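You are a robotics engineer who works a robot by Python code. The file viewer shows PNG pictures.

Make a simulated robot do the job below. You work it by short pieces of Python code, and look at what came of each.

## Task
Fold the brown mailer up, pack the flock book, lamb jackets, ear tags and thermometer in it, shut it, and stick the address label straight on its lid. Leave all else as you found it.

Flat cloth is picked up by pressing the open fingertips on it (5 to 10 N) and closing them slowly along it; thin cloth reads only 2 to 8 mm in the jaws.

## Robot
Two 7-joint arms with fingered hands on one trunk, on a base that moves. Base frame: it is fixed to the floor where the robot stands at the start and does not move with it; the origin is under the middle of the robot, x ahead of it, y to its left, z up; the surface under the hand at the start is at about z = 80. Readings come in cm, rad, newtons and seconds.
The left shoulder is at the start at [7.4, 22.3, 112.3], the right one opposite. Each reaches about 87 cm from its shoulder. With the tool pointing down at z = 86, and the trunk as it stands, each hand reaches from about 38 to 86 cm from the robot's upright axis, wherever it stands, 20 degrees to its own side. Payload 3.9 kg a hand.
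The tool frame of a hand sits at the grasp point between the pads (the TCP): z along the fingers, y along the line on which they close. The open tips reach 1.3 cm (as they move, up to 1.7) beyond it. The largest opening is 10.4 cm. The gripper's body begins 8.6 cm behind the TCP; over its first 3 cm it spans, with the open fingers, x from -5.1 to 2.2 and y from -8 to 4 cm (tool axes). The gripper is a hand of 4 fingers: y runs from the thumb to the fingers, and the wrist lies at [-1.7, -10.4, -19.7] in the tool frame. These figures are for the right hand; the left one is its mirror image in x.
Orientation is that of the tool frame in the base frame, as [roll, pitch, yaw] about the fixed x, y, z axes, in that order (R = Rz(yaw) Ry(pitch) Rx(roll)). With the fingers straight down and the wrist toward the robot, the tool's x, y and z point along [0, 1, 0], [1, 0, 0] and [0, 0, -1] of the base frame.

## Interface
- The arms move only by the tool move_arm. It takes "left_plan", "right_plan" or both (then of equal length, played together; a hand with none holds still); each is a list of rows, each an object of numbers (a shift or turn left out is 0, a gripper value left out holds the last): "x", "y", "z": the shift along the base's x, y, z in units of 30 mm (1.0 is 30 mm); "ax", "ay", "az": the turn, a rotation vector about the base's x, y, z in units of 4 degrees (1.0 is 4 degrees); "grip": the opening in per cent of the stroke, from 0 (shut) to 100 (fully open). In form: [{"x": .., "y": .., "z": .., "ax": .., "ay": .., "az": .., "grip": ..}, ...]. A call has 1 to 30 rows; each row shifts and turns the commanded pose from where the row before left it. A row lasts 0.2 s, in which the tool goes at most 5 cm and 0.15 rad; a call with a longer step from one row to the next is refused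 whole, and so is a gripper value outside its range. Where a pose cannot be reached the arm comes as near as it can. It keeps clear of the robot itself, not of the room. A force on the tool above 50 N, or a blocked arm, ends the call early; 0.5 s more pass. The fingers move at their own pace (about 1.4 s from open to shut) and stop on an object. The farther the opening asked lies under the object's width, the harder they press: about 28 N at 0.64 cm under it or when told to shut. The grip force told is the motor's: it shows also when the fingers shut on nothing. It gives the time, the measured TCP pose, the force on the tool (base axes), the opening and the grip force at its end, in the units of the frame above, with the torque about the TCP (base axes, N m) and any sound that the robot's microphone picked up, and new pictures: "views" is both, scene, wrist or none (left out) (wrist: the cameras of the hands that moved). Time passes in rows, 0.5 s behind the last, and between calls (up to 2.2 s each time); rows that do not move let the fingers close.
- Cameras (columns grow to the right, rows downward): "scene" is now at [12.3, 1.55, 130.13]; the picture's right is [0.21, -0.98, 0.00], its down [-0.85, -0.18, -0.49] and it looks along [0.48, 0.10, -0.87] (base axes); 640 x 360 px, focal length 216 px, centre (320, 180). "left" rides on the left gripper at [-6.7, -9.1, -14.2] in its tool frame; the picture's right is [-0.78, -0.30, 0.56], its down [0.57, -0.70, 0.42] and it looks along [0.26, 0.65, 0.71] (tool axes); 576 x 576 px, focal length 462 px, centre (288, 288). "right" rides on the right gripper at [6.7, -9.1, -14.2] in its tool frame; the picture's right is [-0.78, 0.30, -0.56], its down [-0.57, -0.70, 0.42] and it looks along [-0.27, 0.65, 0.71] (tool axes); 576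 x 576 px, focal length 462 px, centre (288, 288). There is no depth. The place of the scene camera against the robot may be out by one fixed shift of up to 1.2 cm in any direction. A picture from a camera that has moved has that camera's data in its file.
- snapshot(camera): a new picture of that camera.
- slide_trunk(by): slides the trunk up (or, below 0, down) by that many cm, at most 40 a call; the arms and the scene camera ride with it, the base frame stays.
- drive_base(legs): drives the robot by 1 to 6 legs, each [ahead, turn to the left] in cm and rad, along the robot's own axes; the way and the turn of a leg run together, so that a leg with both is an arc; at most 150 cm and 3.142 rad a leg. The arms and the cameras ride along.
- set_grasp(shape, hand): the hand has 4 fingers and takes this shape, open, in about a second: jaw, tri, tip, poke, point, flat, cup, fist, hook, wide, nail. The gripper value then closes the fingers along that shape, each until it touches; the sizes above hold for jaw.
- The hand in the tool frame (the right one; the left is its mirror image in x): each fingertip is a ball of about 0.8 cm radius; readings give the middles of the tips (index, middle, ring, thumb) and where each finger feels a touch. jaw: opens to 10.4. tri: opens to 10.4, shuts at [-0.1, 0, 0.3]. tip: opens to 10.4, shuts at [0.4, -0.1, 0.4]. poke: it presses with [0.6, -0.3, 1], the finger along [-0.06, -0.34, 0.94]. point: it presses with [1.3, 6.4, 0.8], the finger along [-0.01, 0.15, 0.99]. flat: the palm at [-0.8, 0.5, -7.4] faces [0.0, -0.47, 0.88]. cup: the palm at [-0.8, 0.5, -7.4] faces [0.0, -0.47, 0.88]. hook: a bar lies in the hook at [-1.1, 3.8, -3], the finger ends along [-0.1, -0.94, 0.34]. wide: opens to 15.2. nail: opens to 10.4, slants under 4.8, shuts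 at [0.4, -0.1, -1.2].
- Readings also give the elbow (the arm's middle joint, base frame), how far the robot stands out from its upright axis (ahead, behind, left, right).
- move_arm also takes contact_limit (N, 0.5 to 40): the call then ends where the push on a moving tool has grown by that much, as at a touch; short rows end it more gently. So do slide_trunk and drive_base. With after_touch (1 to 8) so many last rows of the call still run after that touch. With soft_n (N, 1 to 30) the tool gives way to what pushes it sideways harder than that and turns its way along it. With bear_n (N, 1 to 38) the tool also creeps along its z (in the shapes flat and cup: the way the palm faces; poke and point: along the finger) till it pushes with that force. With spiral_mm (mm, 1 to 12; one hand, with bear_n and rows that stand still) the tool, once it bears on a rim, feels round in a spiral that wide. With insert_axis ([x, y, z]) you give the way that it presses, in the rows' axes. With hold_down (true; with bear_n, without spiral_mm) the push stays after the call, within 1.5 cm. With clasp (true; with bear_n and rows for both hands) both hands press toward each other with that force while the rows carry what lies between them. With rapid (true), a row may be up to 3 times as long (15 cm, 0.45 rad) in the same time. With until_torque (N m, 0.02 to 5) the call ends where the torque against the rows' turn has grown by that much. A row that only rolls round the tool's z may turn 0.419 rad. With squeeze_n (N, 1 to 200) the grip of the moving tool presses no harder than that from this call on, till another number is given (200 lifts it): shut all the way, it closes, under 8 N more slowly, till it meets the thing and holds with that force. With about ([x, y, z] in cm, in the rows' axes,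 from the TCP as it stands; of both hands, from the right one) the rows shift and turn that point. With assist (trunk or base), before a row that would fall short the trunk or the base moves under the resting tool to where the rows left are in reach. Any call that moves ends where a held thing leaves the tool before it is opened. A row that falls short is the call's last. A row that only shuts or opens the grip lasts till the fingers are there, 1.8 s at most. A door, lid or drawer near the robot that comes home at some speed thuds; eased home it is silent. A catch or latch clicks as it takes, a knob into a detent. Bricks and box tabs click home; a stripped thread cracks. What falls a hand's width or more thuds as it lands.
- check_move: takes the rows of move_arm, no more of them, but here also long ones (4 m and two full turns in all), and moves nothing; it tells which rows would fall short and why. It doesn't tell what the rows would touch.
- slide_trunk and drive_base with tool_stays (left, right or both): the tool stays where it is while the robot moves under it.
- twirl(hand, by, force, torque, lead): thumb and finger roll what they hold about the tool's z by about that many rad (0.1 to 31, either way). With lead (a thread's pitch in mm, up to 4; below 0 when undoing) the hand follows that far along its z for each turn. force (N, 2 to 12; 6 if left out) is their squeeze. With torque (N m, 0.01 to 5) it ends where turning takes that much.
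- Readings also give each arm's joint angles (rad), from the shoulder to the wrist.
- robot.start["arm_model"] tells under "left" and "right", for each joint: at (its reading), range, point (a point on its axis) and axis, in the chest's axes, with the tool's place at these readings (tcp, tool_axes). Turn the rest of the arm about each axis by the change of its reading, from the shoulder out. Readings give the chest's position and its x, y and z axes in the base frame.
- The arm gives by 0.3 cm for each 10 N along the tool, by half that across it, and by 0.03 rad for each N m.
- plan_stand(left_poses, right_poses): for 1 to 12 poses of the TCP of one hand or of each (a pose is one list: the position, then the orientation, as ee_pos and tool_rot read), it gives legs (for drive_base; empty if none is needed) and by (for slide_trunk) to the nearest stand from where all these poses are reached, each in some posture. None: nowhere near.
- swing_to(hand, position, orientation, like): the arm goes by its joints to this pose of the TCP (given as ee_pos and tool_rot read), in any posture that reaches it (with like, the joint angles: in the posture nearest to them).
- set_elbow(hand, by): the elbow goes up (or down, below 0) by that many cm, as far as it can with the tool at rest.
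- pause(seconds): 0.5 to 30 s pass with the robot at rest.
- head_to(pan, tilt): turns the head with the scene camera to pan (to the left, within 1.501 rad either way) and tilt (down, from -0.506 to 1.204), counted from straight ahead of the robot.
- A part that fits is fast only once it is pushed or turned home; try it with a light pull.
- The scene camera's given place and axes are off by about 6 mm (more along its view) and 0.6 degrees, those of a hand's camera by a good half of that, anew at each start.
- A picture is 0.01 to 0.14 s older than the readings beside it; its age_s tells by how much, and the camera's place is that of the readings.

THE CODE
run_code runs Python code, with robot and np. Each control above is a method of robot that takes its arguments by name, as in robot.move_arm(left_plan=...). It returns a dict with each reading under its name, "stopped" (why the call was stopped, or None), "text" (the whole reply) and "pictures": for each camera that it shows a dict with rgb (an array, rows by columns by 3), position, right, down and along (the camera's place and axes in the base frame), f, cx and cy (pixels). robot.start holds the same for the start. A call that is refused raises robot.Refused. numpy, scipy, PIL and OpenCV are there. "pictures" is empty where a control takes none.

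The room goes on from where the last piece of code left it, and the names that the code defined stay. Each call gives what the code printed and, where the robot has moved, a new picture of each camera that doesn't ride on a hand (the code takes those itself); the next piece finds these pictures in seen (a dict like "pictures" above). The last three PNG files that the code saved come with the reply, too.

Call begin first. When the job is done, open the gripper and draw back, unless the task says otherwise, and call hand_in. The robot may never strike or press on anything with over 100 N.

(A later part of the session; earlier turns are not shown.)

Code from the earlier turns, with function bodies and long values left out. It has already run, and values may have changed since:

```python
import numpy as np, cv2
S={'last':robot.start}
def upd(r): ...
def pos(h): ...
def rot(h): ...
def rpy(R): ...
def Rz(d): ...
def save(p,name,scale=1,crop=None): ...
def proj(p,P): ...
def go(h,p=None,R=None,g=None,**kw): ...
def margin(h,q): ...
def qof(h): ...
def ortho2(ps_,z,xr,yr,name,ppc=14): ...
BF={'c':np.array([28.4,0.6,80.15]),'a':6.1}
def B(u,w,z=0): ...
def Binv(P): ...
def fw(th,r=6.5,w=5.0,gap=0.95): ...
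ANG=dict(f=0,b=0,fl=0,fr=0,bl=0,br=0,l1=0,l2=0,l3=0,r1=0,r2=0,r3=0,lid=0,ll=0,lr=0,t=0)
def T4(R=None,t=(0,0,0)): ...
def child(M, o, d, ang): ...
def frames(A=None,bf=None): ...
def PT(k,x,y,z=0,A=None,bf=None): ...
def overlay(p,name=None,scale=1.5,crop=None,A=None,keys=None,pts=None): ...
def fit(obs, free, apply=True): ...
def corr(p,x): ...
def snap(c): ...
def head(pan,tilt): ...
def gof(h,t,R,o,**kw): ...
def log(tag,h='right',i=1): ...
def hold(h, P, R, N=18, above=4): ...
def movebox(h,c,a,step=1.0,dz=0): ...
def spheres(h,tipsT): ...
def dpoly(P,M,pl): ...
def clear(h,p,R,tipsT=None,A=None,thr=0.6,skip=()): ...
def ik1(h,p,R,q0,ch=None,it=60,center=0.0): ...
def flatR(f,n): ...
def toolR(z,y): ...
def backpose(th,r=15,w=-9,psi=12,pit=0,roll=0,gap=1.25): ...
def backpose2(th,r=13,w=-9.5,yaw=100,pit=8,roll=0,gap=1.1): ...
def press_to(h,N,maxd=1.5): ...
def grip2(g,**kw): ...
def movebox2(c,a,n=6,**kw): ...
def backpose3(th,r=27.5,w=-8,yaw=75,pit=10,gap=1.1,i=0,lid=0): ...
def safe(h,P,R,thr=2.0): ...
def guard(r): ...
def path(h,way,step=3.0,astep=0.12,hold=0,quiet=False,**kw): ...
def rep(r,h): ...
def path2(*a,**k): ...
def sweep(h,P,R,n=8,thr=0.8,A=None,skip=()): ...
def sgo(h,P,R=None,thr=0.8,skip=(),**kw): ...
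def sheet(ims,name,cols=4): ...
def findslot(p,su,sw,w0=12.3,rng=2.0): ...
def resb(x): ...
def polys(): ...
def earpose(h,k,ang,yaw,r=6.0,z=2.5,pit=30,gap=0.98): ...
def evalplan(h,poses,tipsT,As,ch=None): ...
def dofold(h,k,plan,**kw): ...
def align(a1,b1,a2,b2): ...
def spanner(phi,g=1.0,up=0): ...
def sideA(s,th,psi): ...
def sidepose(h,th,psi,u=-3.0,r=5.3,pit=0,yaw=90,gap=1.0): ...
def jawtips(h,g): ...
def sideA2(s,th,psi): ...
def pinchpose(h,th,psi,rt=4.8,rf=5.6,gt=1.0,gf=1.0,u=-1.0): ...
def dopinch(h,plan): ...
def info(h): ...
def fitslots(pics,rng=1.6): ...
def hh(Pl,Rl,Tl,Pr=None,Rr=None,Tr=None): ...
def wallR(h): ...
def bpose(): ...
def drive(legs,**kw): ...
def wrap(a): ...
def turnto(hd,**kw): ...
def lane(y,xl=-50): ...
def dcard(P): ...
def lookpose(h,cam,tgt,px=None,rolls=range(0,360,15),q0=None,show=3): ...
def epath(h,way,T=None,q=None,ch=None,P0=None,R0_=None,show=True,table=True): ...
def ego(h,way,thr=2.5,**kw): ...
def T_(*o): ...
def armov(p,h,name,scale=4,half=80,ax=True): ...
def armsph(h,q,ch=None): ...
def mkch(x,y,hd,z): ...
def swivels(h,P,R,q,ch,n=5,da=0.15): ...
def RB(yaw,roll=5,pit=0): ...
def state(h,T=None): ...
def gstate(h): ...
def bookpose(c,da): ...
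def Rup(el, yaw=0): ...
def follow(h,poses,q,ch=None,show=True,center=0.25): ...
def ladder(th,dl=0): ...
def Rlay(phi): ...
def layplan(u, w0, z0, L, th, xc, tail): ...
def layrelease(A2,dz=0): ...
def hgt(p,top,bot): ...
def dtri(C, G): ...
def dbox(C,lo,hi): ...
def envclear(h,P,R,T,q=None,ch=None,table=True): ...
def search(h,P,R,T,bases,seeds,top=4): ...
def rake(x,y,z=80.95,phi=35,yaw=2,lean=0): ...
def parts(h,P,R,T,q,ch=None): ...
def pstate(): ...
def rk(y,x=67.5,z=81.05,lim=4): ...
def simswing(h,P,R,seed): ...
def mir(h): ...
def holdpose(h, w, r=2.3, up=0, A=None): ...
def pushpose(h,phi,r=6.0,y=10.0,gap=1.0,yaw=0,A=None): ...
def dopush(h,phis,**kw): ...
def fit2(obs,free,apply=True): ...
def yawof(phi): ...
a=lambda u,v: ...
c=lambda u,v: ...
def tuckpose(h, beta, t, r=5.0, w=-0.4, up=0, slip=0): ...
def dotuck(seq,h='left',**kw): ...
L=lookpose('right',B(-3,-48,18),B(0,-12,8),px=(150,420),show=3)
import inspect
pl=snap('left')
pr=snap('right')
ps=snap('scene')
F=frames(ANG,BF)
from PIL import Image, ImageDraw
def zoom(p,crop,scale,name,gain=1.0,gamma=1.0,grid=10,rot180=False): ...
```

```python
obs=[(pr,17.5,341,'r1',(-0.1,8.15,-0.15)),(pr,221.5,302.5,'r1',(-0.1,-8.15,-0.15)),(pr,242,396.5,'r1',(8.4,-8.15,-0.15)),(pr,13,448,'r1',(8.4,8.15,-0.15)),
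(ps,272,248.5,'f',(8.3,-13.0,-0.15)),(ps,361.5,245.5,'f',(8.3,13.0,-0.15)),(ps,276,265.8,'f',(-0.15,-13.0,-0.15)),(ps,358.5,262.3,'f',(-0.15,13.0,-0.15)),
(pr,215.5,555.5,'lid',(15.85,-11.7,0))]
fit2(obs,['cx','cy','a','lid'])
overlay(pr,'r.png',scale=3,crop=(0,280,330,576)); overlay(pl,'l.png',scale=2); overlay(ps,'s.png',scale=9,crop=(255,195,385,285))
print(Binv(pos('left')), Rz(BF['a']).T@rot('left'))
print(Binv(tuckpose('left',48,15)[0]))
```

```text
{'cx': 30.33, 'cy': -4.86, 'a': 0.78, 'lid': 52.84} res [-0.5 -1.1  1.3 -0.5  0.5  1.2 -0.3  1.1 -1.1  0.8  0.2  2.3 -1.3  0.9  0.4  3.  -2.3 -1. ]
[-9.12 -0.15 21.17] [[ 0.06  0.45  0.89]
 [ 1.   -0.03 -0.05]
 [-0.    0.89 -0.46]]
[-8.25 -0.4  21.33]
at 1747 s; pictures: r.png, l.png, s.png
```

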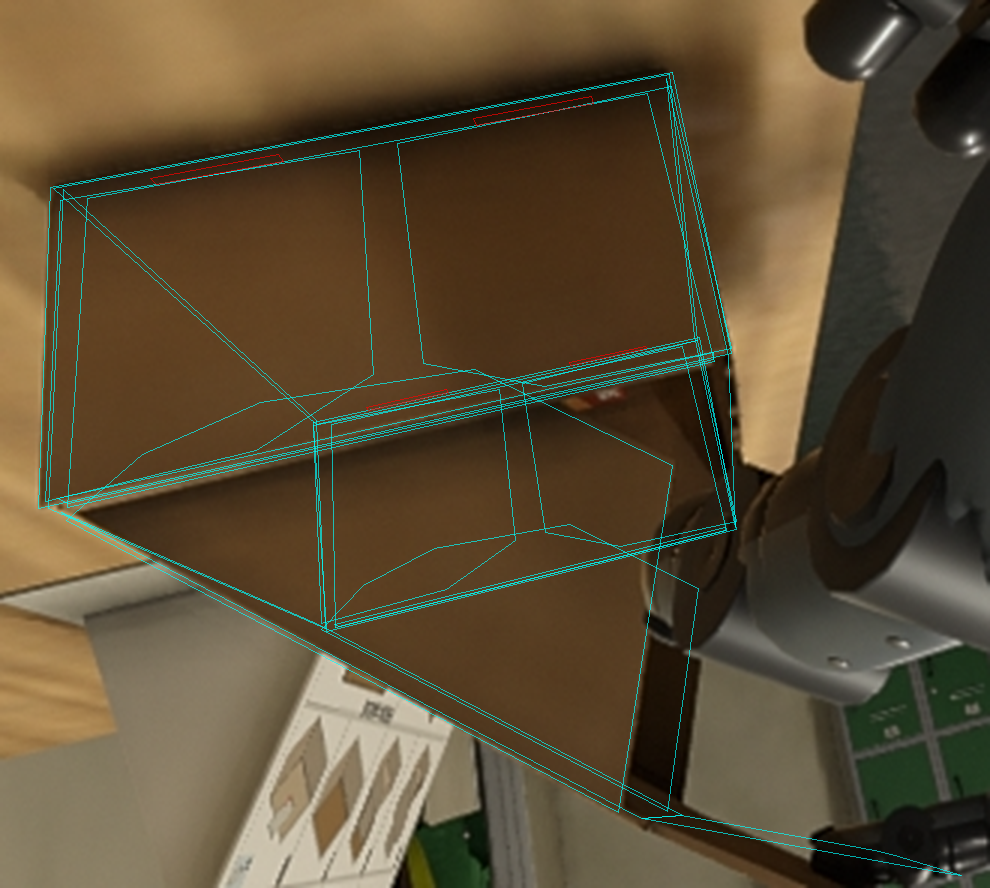

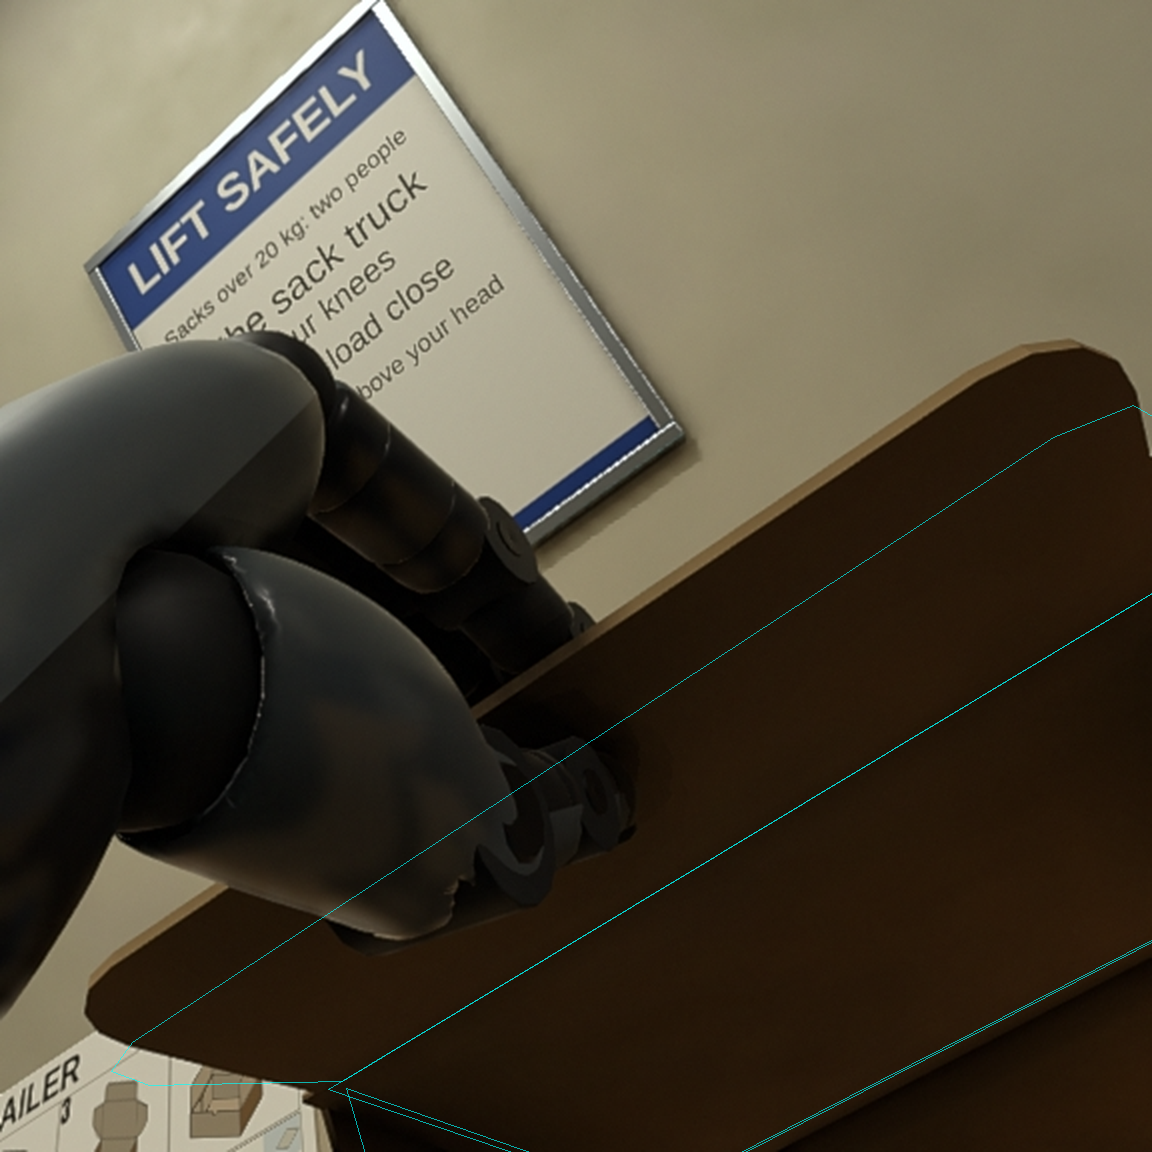

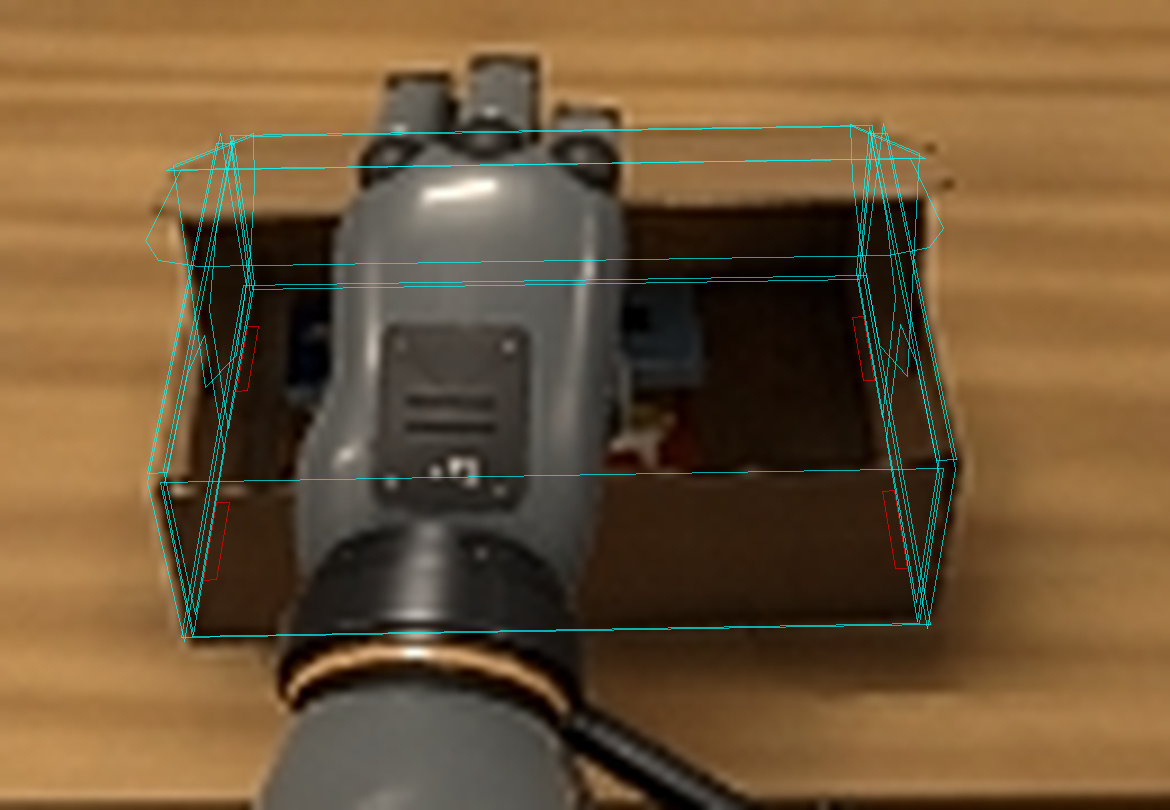

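```python
r=robot.pause(seconds=1.0); upd(r); print(r['text'][:1500])
def statics(be,t,Ml,Mt,rr=5.5,Mp=0):
    # pivot pinch (plus optional pinch moment Mp, closing sense). returns force of hand on box (u,z), slide ratio, tip margin
    b=np.radians(be);a=np.radians(be+t);Hn=np.array([8.29,8.3]);C=Hn+15.85*np.array([-np.sin(b),np.cos(b)]);P=C+rr*np.array([-np.sin(a),np.cos(a)])
    cr=lambda d:np.array([-d[1],d[0]])/100   # closing (ccw in u,z) moment = d_u*Fz-d_z*Fu
    F=np.linalg.solve(np.array([cr(P-Hn),cr(P-C)]),np.array([Ml-Mp,Mt-Mp]))
    N=4.2-F[1]; ucp=(4.2*1.0-F[1]*P[0]+F[0]*P[1]-Mp*100)/N
    return F,abs(F[0])/N,ucp
for t,Mt in [(15,.11),(30,.22),(42,.3),(60,.25),(85,.22)]:
    for be in [-5,0,5,10,15,20]:
        F,sl,uc=statics(be,t,(be-12)*0.0065,Mt); print(t,be,np.round(F,1),round(sl,2),round(uc,1),end=' | ')
    print()
```

```text
time: 1747.5
left_ee_pos: [21.22, -5.14, 101.32]
left_tool_rot: [2.044, 0.001, 1.521]
left_contact_force: [-0.3, -0.6, 0.5]
left_mean force: [0.2, 0.29, 0.82]
left_wrist_torque: [0.14, 0.01, -0.05]
left_opening: 0.01
left_gripper_force: 25.3
left_shape: jaw
left_fingertips: [[-0.72, 0.64, 0.39], [1.11, 0.68, 0.41], [3.03, 0.57, -0.07], [-0.01, -0.65, 0.21]]
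left_touch: [[-0.86, 0.16, 0.35], [1.1, 0.23, 0.29], [2.89, 0.16, -0.24], [-0.01, -0.05, 0.36]]
left_joint angles: [1.065, 0.778, -1.677, 2.025, -0.735, -1.616, 1.965]
left_elbow: [-1.76, 30.51, 109.91]
right_ee_pos: [21.46, -36.07, 93.07]
right_tool_rot: [-1.698, 0.588, -0.56]
right_contact_force: [0.4, 0.4, 0.9]
right_mean force: [0.2, 0.19, -0.08]
right_wrist_torque: [0.03, 0.01, 0.03]
right_opening: 6.21
right_gripper_force: 0.0
right_shape: jaw
right_fingertips: [[1.07, 3.78, 0.38], [-1.14, 3.87, 0.36], [-3.35, 3.93, 0.06], [-0.05, -4.02, 0.37]]
right_joint angles: [0.405, 1.375, -0.504, 1.569, 2.368, -1.279, 2.391]
right_elbow: [-17.37, -55.1, 113.91]
trunk travel left (down, up): [-63.7, 30.3]
robot x, y, heading: [-33.39, -5.5, 0.004]
stands out: [59.6, 23.8, 43.4, 56.0]
chest position: [-33.56, -5.54, 118.52]
chest axes: [[1.0, 0.0065, -0.0001], [-0.0065, 1.0, 0.0001], [0.0001, -0.0001, 1.0]]
head pan, tilt: [0.0, 0.599]
15 -5 [  0.3 -13. ] 0.02 7.3 | 15 0 [  1.2 -12.2] 0.07 7.5 | 15 5 [  2.  -11.3] 0.13 7.7 | 15 10 [  2.6 -10.3] 0.18 7.8 | 15 15 [ 3.1 -9.4] 0.23 7.8 | 15 20 [ 3.5 -8.4] 0.27 7.7 | 
30 -5 [  1.1 -11.7] 0.07 7.6 | 30 0 [  1.9 -11.3] 0.12 7.8 | 30 5 [  2.6 -10.7] 0.18 8.0 | 30 10 [  3.3 -10.1] 0.23 8.1 | 30 15 [ 3.9 -9.5] 0.28 8.3 | 30 20 [ 4.4 -8.9] 0.33 8.3 | 
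42 -5 [  1.6 -11.2] 0.11 7.9 | 42 0 [  2.4 -10.8] 0.16 8.1 | 42 5 [  3.1 -10.3] 0.21 8.3 | 42 10 [ 3.7 -9.8] 0.27 8.4 | 42 15 [ 4.3 -9.3] 0.32 8.5 | 42 20 [ 4.9 -8.8] 0.37 8.6 | 
60 -5 [ 1.7 -6.7] 0.15 7.8 | 60 0 [ 2.1 -6.4] 0.19 7.8 | 60 5 [ 2.4 -6.1] 0.23 7.7 | 60 10 [ 2.7 -5.8] 0.27 7.6 | 60 15 [ 3.  -5.5] 0.31 7.5 | 60 20 [ 3.2 -5.2] 0.34 7.3 | 
85 -5 [ 1.7 -4.4] 0.2 7.7 | 85 0 [ 1.9 -4.2] 0.22 7.4 | 85 5 [ 2. -4.] 0.25 7.2 | 85 10 [ 2.2 -3.8] 0.27 6.9 | 85 15 [ 2.3 -3.7] 0.29 6.6 | 85 20 [ 2.4 -3.5] 0.31 6.2 |
at 1748 s; pictures: scene
```

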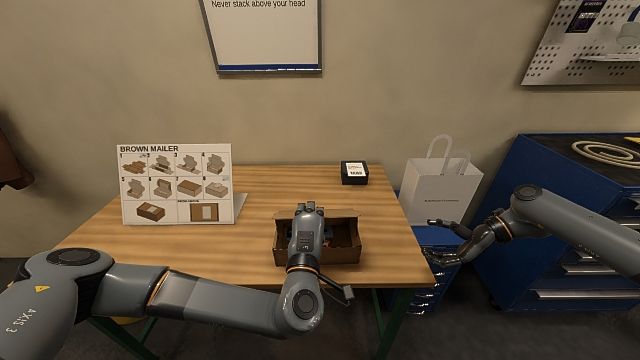

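```python
seqA=[(44,6,-5),(36,5,-5),(28,4,-4),(20,3,-3),(12,3,-3)]
seqB=[(7,12,-6),(4,24,-10),(4,36,-10),(4,48,-10),(4,60,-8),(4,72,-5),(4,85,-1)]
q=qof('left')
for be,t,sl in seqA+seqB:
    P,R=tuckpose('left',be,t,r=5.45,w=-0.15,slip=sl)
    q,e=ik1('left',P,R,q)
    print((be,t),Binv(P),np.round(q,2),'%.4f'%e,'%.2f'%margin('left',q),{k:round(v[0],1) for k,v in envclear('left',P,R,S['last']['left_fingertips'],q).items()})
for be,t,sl in seqA:
    dotuck([(be,t)],r=5.45,w=-0.15,slip=sl)
pl=snap('left');pr=snap('right');ps=snap('scene')
overlay(pr,'r.png',scale=3,crop=(0,280,330,576)); overlay(pl,'l.png',scale=2); overlay(ps,'s.png',scale=7,crop=(245,150,395,285))
```

```text
(44, 6) [-7.18 -0.15 23.4 ] [ 1.1   0.78 -1.56  2.08 -0.5  -1.61  1.85] 0.0000 0.40 {'card': 37.6, 'wall': 59.3, 'table': 20.5, 'box': 13.3}
(36, 5) [-4.85 -0.15 25.48] [ 1.15  0.81 -1.44  2.1  -0.23 -1.54  1.75] 0.0000 0.41 {'card': 36.9, 'wall': 56.6, 'table': 24.1, 'box': 11.1}
(28, 4) [-2.24 -0.15 27.2 ] [ 1.22  0.81 -1.32  2.06  0.07 -1.47  1.64] 0.0000 0.45 {'card': 35.8, 'wall': 53.6, 'table': 25.9, 'box': 8.4}
(20, 3) [ 0.59 -0.15 28.52] [ 1.29  0.79 -1.23  1.95  0.37 -1.42  1.51] 0.0000 0.56 {'card': 34.3, 'wall': 50.2, 'table': 27.3, 'box': 5.1}
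(12, 3) [ 3.48 -0.15 29.4 ] [ 1.36  0.74 -1.17  1.78  0.59 -1.38  1.38] 0.0000 0.62 {'card': 32.8, 'wall': 46.7, 'table': 28.2, 'box': 1.9}
(7, 12) [ 4.44 -0.15 29.5 ] [ 1.34  0.75 -1.22  1.8   0.43 -1.34  1.45] 0.0001 0.67 {'card': 32.6, 'wall': 46.3, 'table': 28.3, 'box': 1.2}
(4, 24) [ 4.42 -0.15 29.2 ] [ 1.27  0.77 -1.3   1.84  0.1  -1.31  1.6 ] 0.0000 0.67 {'card': 32.9, 'wall': 47.0, 'table': 27.8, 'box': 1.8}
(4, 36) [ 3.42 -0.15 28.51] [ 1.21  0.77 -1.38  1.85 -0.22 -1.33  1.75] 0.0000 0.67 {'card': 33.3, 'wall': 48.5, 'table': 22.8, 'box': 3.3}
(4, 48) [ 2.59 -0.15 27.63] [ 1.16  0.74 -1.47  1.79 -0.52 -1.38  1.9 ] 0.0000 0.63 {'card': 33.5, 'wall': 49.6, 'table': 17.7, 'box': 4.4}
(4, 60) [ 1.96 -0.15 26.61] [ 1.13  0.7  -1.53  1.69 -0.75 -1.44  2.02] 0.0000 0.56 {'card': 33.6, 'wall': 50.3, 'table': 13.3, 'box': 5.1}
(4, 72) [ 1.56 -0.15 25.48] [ 1.11  0.65 -1.59  1.56 -0.92 -1.52  2.13] 0.0000 0.49 {'card': 33.6, 'wall': 50.8, 'table': 9.4, 'box': 5.2}
(4, 85) [ 1.39 -0.15 24.21] [ 1.09  0.57 -1.64  1.4  -1.06 -1.6   2.23] 0.0000 0.41 {'card': 32.7, 'wall': 51.0, 'table': 5.5, 'box': 2.4}
(44, 6) [-7.07 -0.16 23.44] [0.58 0.23 0.2 ] [0.06, 0.05, -0.16] 24.7 None []
(36, 5) [-4.79 -0.24 25.5 ] [ 0.36  0.14 -0.1 ] [0.03, 0.07, -0.12] 24.6 None []
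(28, 4) [-2.32 -0.13 27.2 ] [ 0.47 -0.06  0.19] [-0.05, 0.01, -0.03] 24.4 None []
(20, 3) [ 0.59 -0.08 28.52] [0.17 0.38 0.03] [-0.03, 0.06, 0.0] 24.8 None []
(12, 3) [ 3.34 -0.12 29.47] [-0.26 -0.65  0.2 ] [-0.07, 0.0, 0.02] 25.1 None []
at 1758 s; pictures: scene, r.png, l.png, s.png
```

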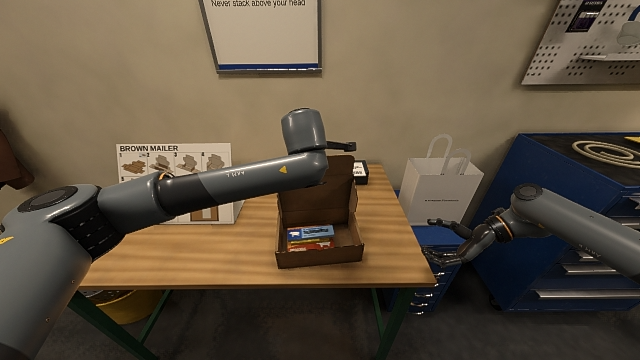

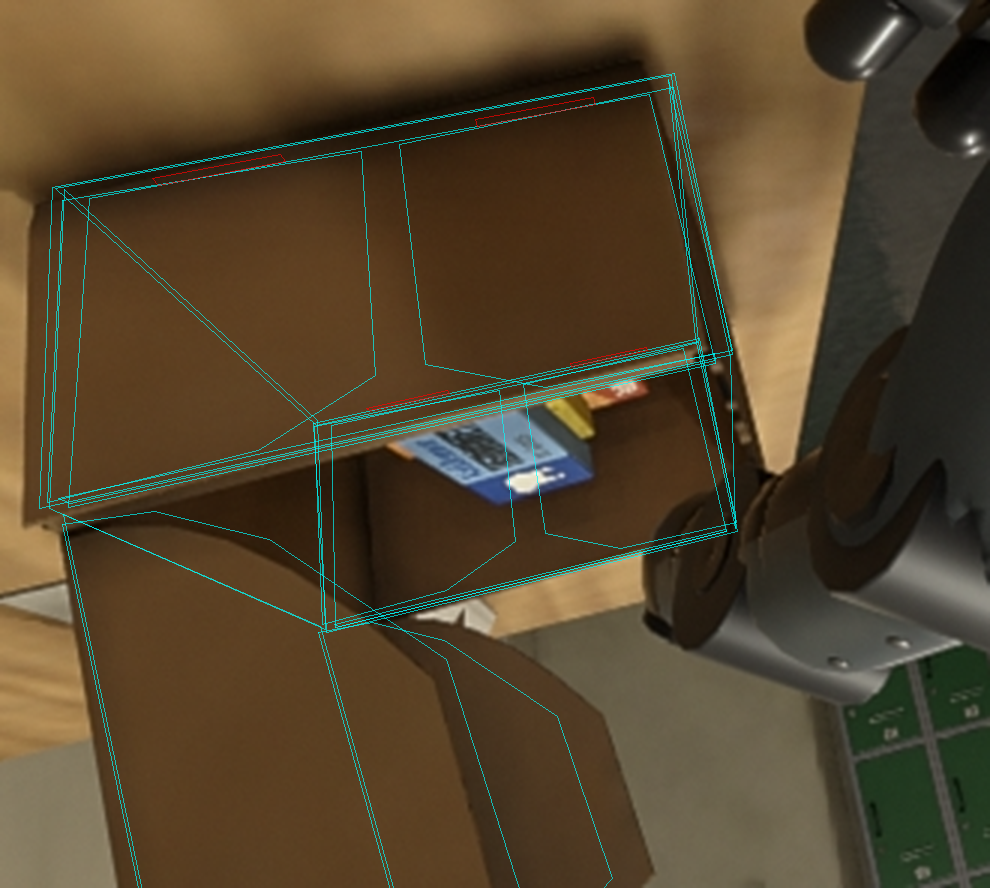

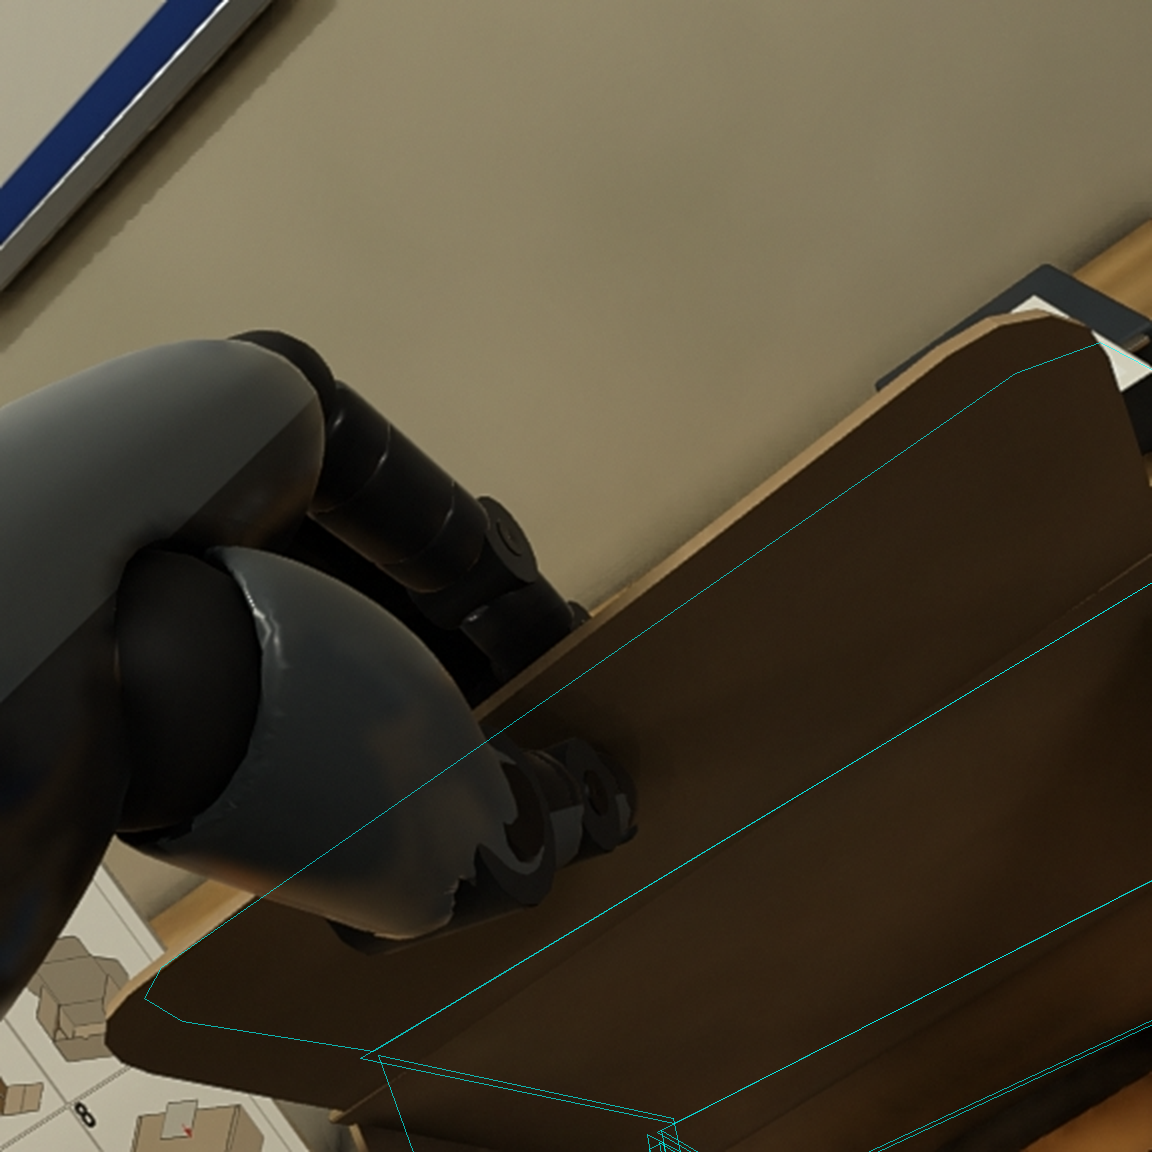

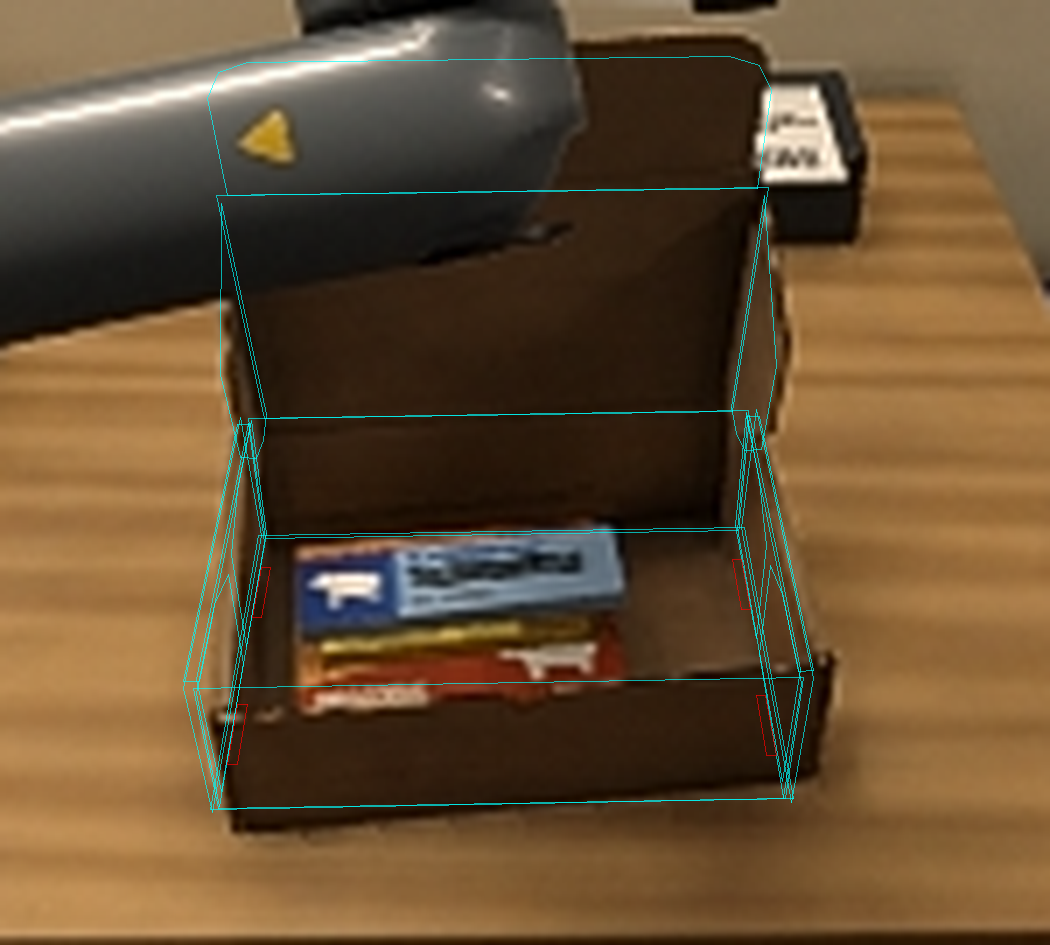

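```python
zoom(pr,(0,280,300,576),4,'r.png',gamma=0.6)
zoom(ps,(255,145,385,280),8,'s.png',gamma=0.6)
zoom(pl,(0,100,576,576),2,'l.png',gamma=0.6,grid=20)
```

```text
at 1758 s; pictures: r.png, s.png, l.png
```

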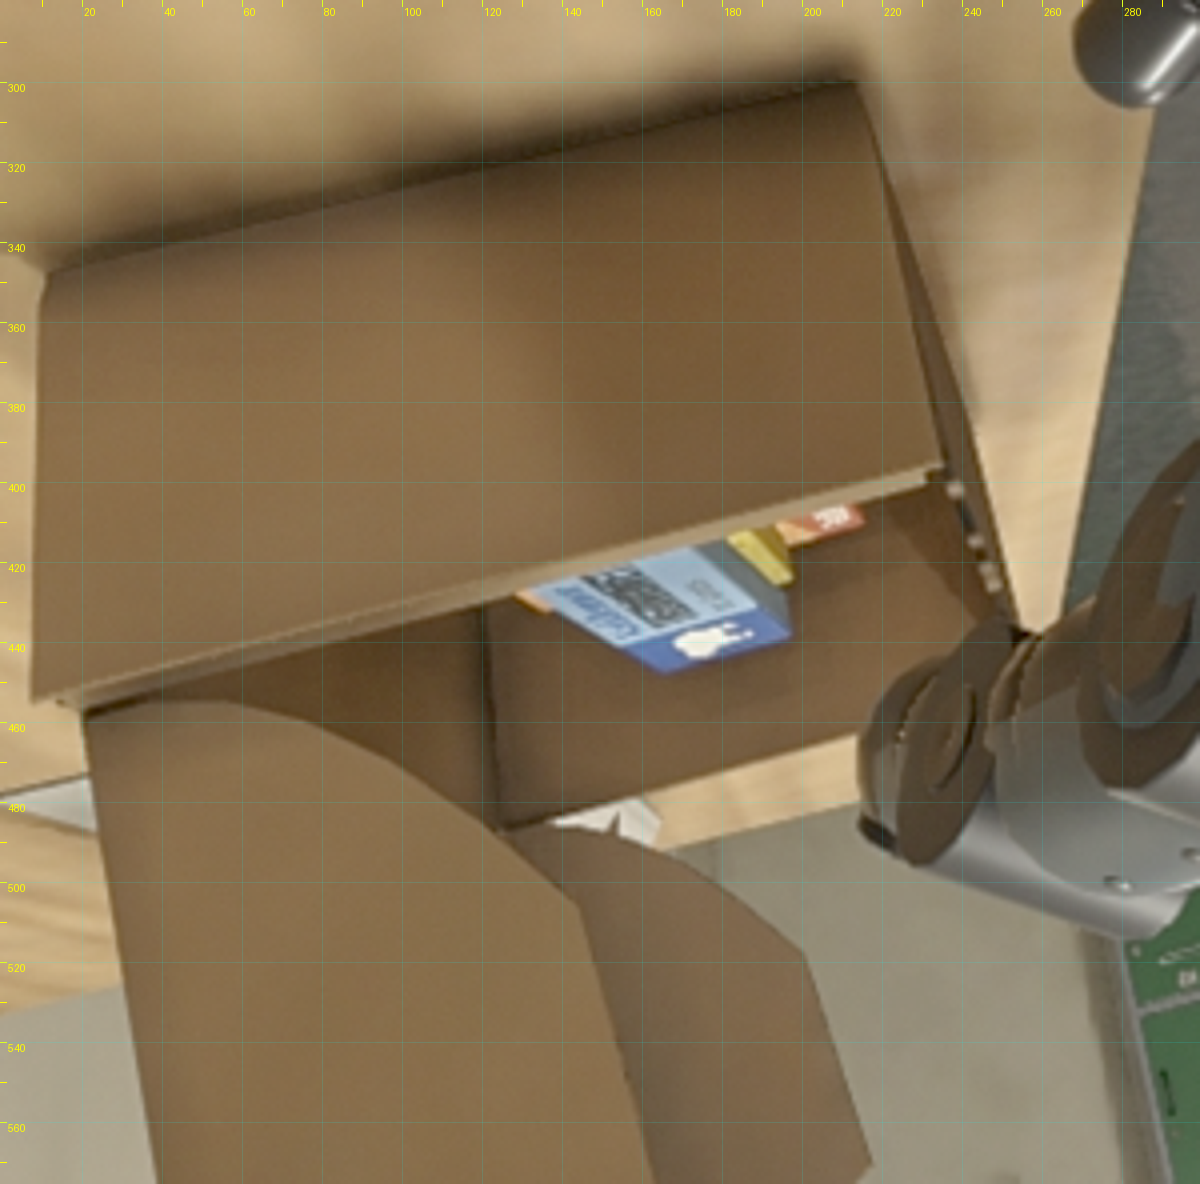

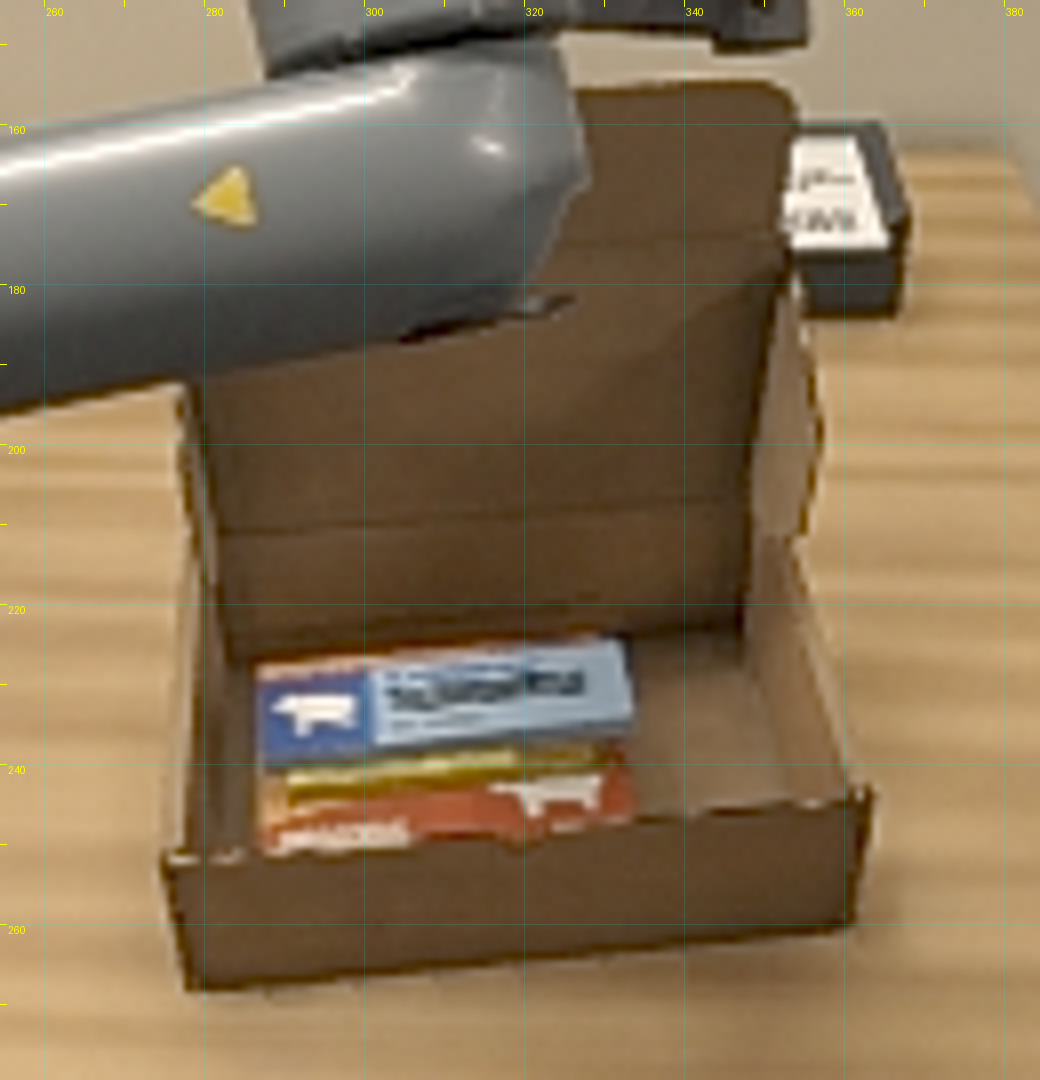

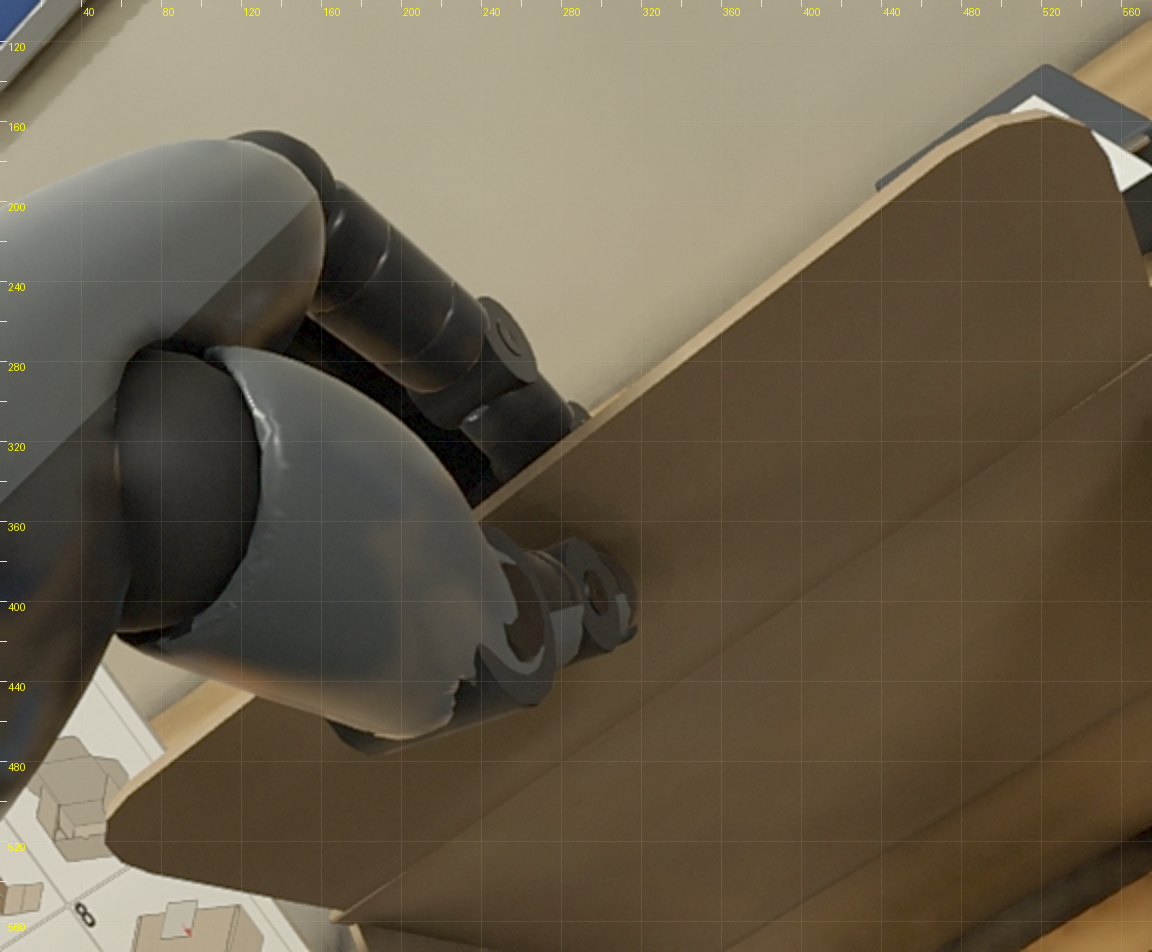

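```python
obs=[(pr,11.5,347.5,'r1',(-0.1,8.15,-0.15)),(pr,213.5,299.5,'r1',(-0.1,-8.15,-0.15)),(pr,235.5,395.5,'r1',(8.4,-8.15,-0.15)),(pr,7,455,'r1',(8.4,8.15,-0.15)),
(ps,274.8,250.7,'f',(8.3,-13.0,-0.15)),(ps,363.5,243,'f',(8.3,13.0,-0.15)),(ps,278,268.4,'f',(-0.15,-13.0,-0.15)),(ps,361,260,'f',(-0.15,13.0,-0.15)),
(pl,166,559,'lid',(15.85,11.7,0))]
fit2(obs,['cx','cy','a','lid'])
from scipy.optimize import least_squares
def fitlines(lines,pts,free,apply=True):
    # lines: (pic,[(u,v),..],panel,A,B)
    def unpack(x):
        A={};bf={'c':BF['c'].copy(),'a':BF['a']}
        for k_,v in zip(free,x):
            if k_=='cx': bf['c'][0]=v
            elif k_=='cy': bf['c'][1]=v
            elif k_=='a': bf['a']=v
            else: A[k_]=v
        return A,bf
    def res(x):
        A,bf=unpack(x);F=frames(A,bf);o=[]
        for p,u,v,k_,c in pts: o+=list(proj(p,(F[k_]@np.array([*c,1.]))[:3])-np.array([u,v]))
        for p,uv,k_,a,b in lines:
            a=proj(p,(F[k_]@np.array([*a,1.]))[:3]);b=proj(p,(F[k_]@np.array([*b,1.]))[:3]);d=(b-a)/np.linalg.norm(b-a)
            for q in uv: o.append(d[0]*(q[1]-a[1])-d[1]*(q[0]-a[0]))
        return np.array(o)
    x0=[BF['c'][0] if k_=='cx' else BF['c'][1] if k_=='cy' else BF['a'] if k_=='a' else ANG[k_] for k_ in free]
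    s=least_squares(res,x0);A,bf=unpack(s.x)
    print({k_:round(float(v),2) for k_,v in zip(free,s.x)},'res',np.round(s.fun,1))
    if apply: ANG.update(A);BF.update(bf)
L=[(pl,[(238,360),(474,178),(100,466)],'t',(7.7,-5,0.15),(7.7,5,0.15)),(pl,[(574,277),(200,538)],'t',(0,-5,0.1),(0,5,0.1)),
(pr,[(20,459),(38.5,575)],'lid',(1,-11.8,-0.15),(10,-11.8,-0.15))]
fitlines(L,obs,['cx','cy','a','lid','t'])
M=frames()['t'];Rh=rot('left');Ph=pos('left')
print('hand in tuck frame',(Ph-M[:3,3])@M[:3,:3], M[:3,:3].T@Rh)
overlay(pr,'r.png',scale=3,crop=(0,280,330,576)); overlay(pl,'l.png',scale=2); overlay(ps,'s.png',scale=7,crop=(245,150,395,285))
```

```text
{'cx': 29.83, 'cy': -4.75, 'a': 6.45, 'lid': 11.91} res [ 1.4 -0.9 -0.2  1.2 -3.6  2.7  0.8 -0.7 -2.3  3.5 -0.   2.2 -1.8  3.2 -0.5  2.7  2.6 -0.3]
{'cx': 29.9, 'cy': -4.62, 'a': 5.65, 'lid': 12.59, 't': -2.8} res [ 2.8 -1.2  1.4  2.3 -1.9  3.2  2.3 -1.1 -3.1  2.8 -0.8  2.5 -2.6  2.5 -1.2  3.   2.4 -0.7  0.4 -2.2  2.3  0.7  0.4 -4.5 -1.5]
hand in tuck frame [ 5.79 -0.69  0.51] [[-0.01  0.16 -0.99]
 [ 1.   -0.08 -0.03]
 [-0.08 -0.98 -0.16]]
at 1758 s; pictures: r.png, l.png, s.png
```

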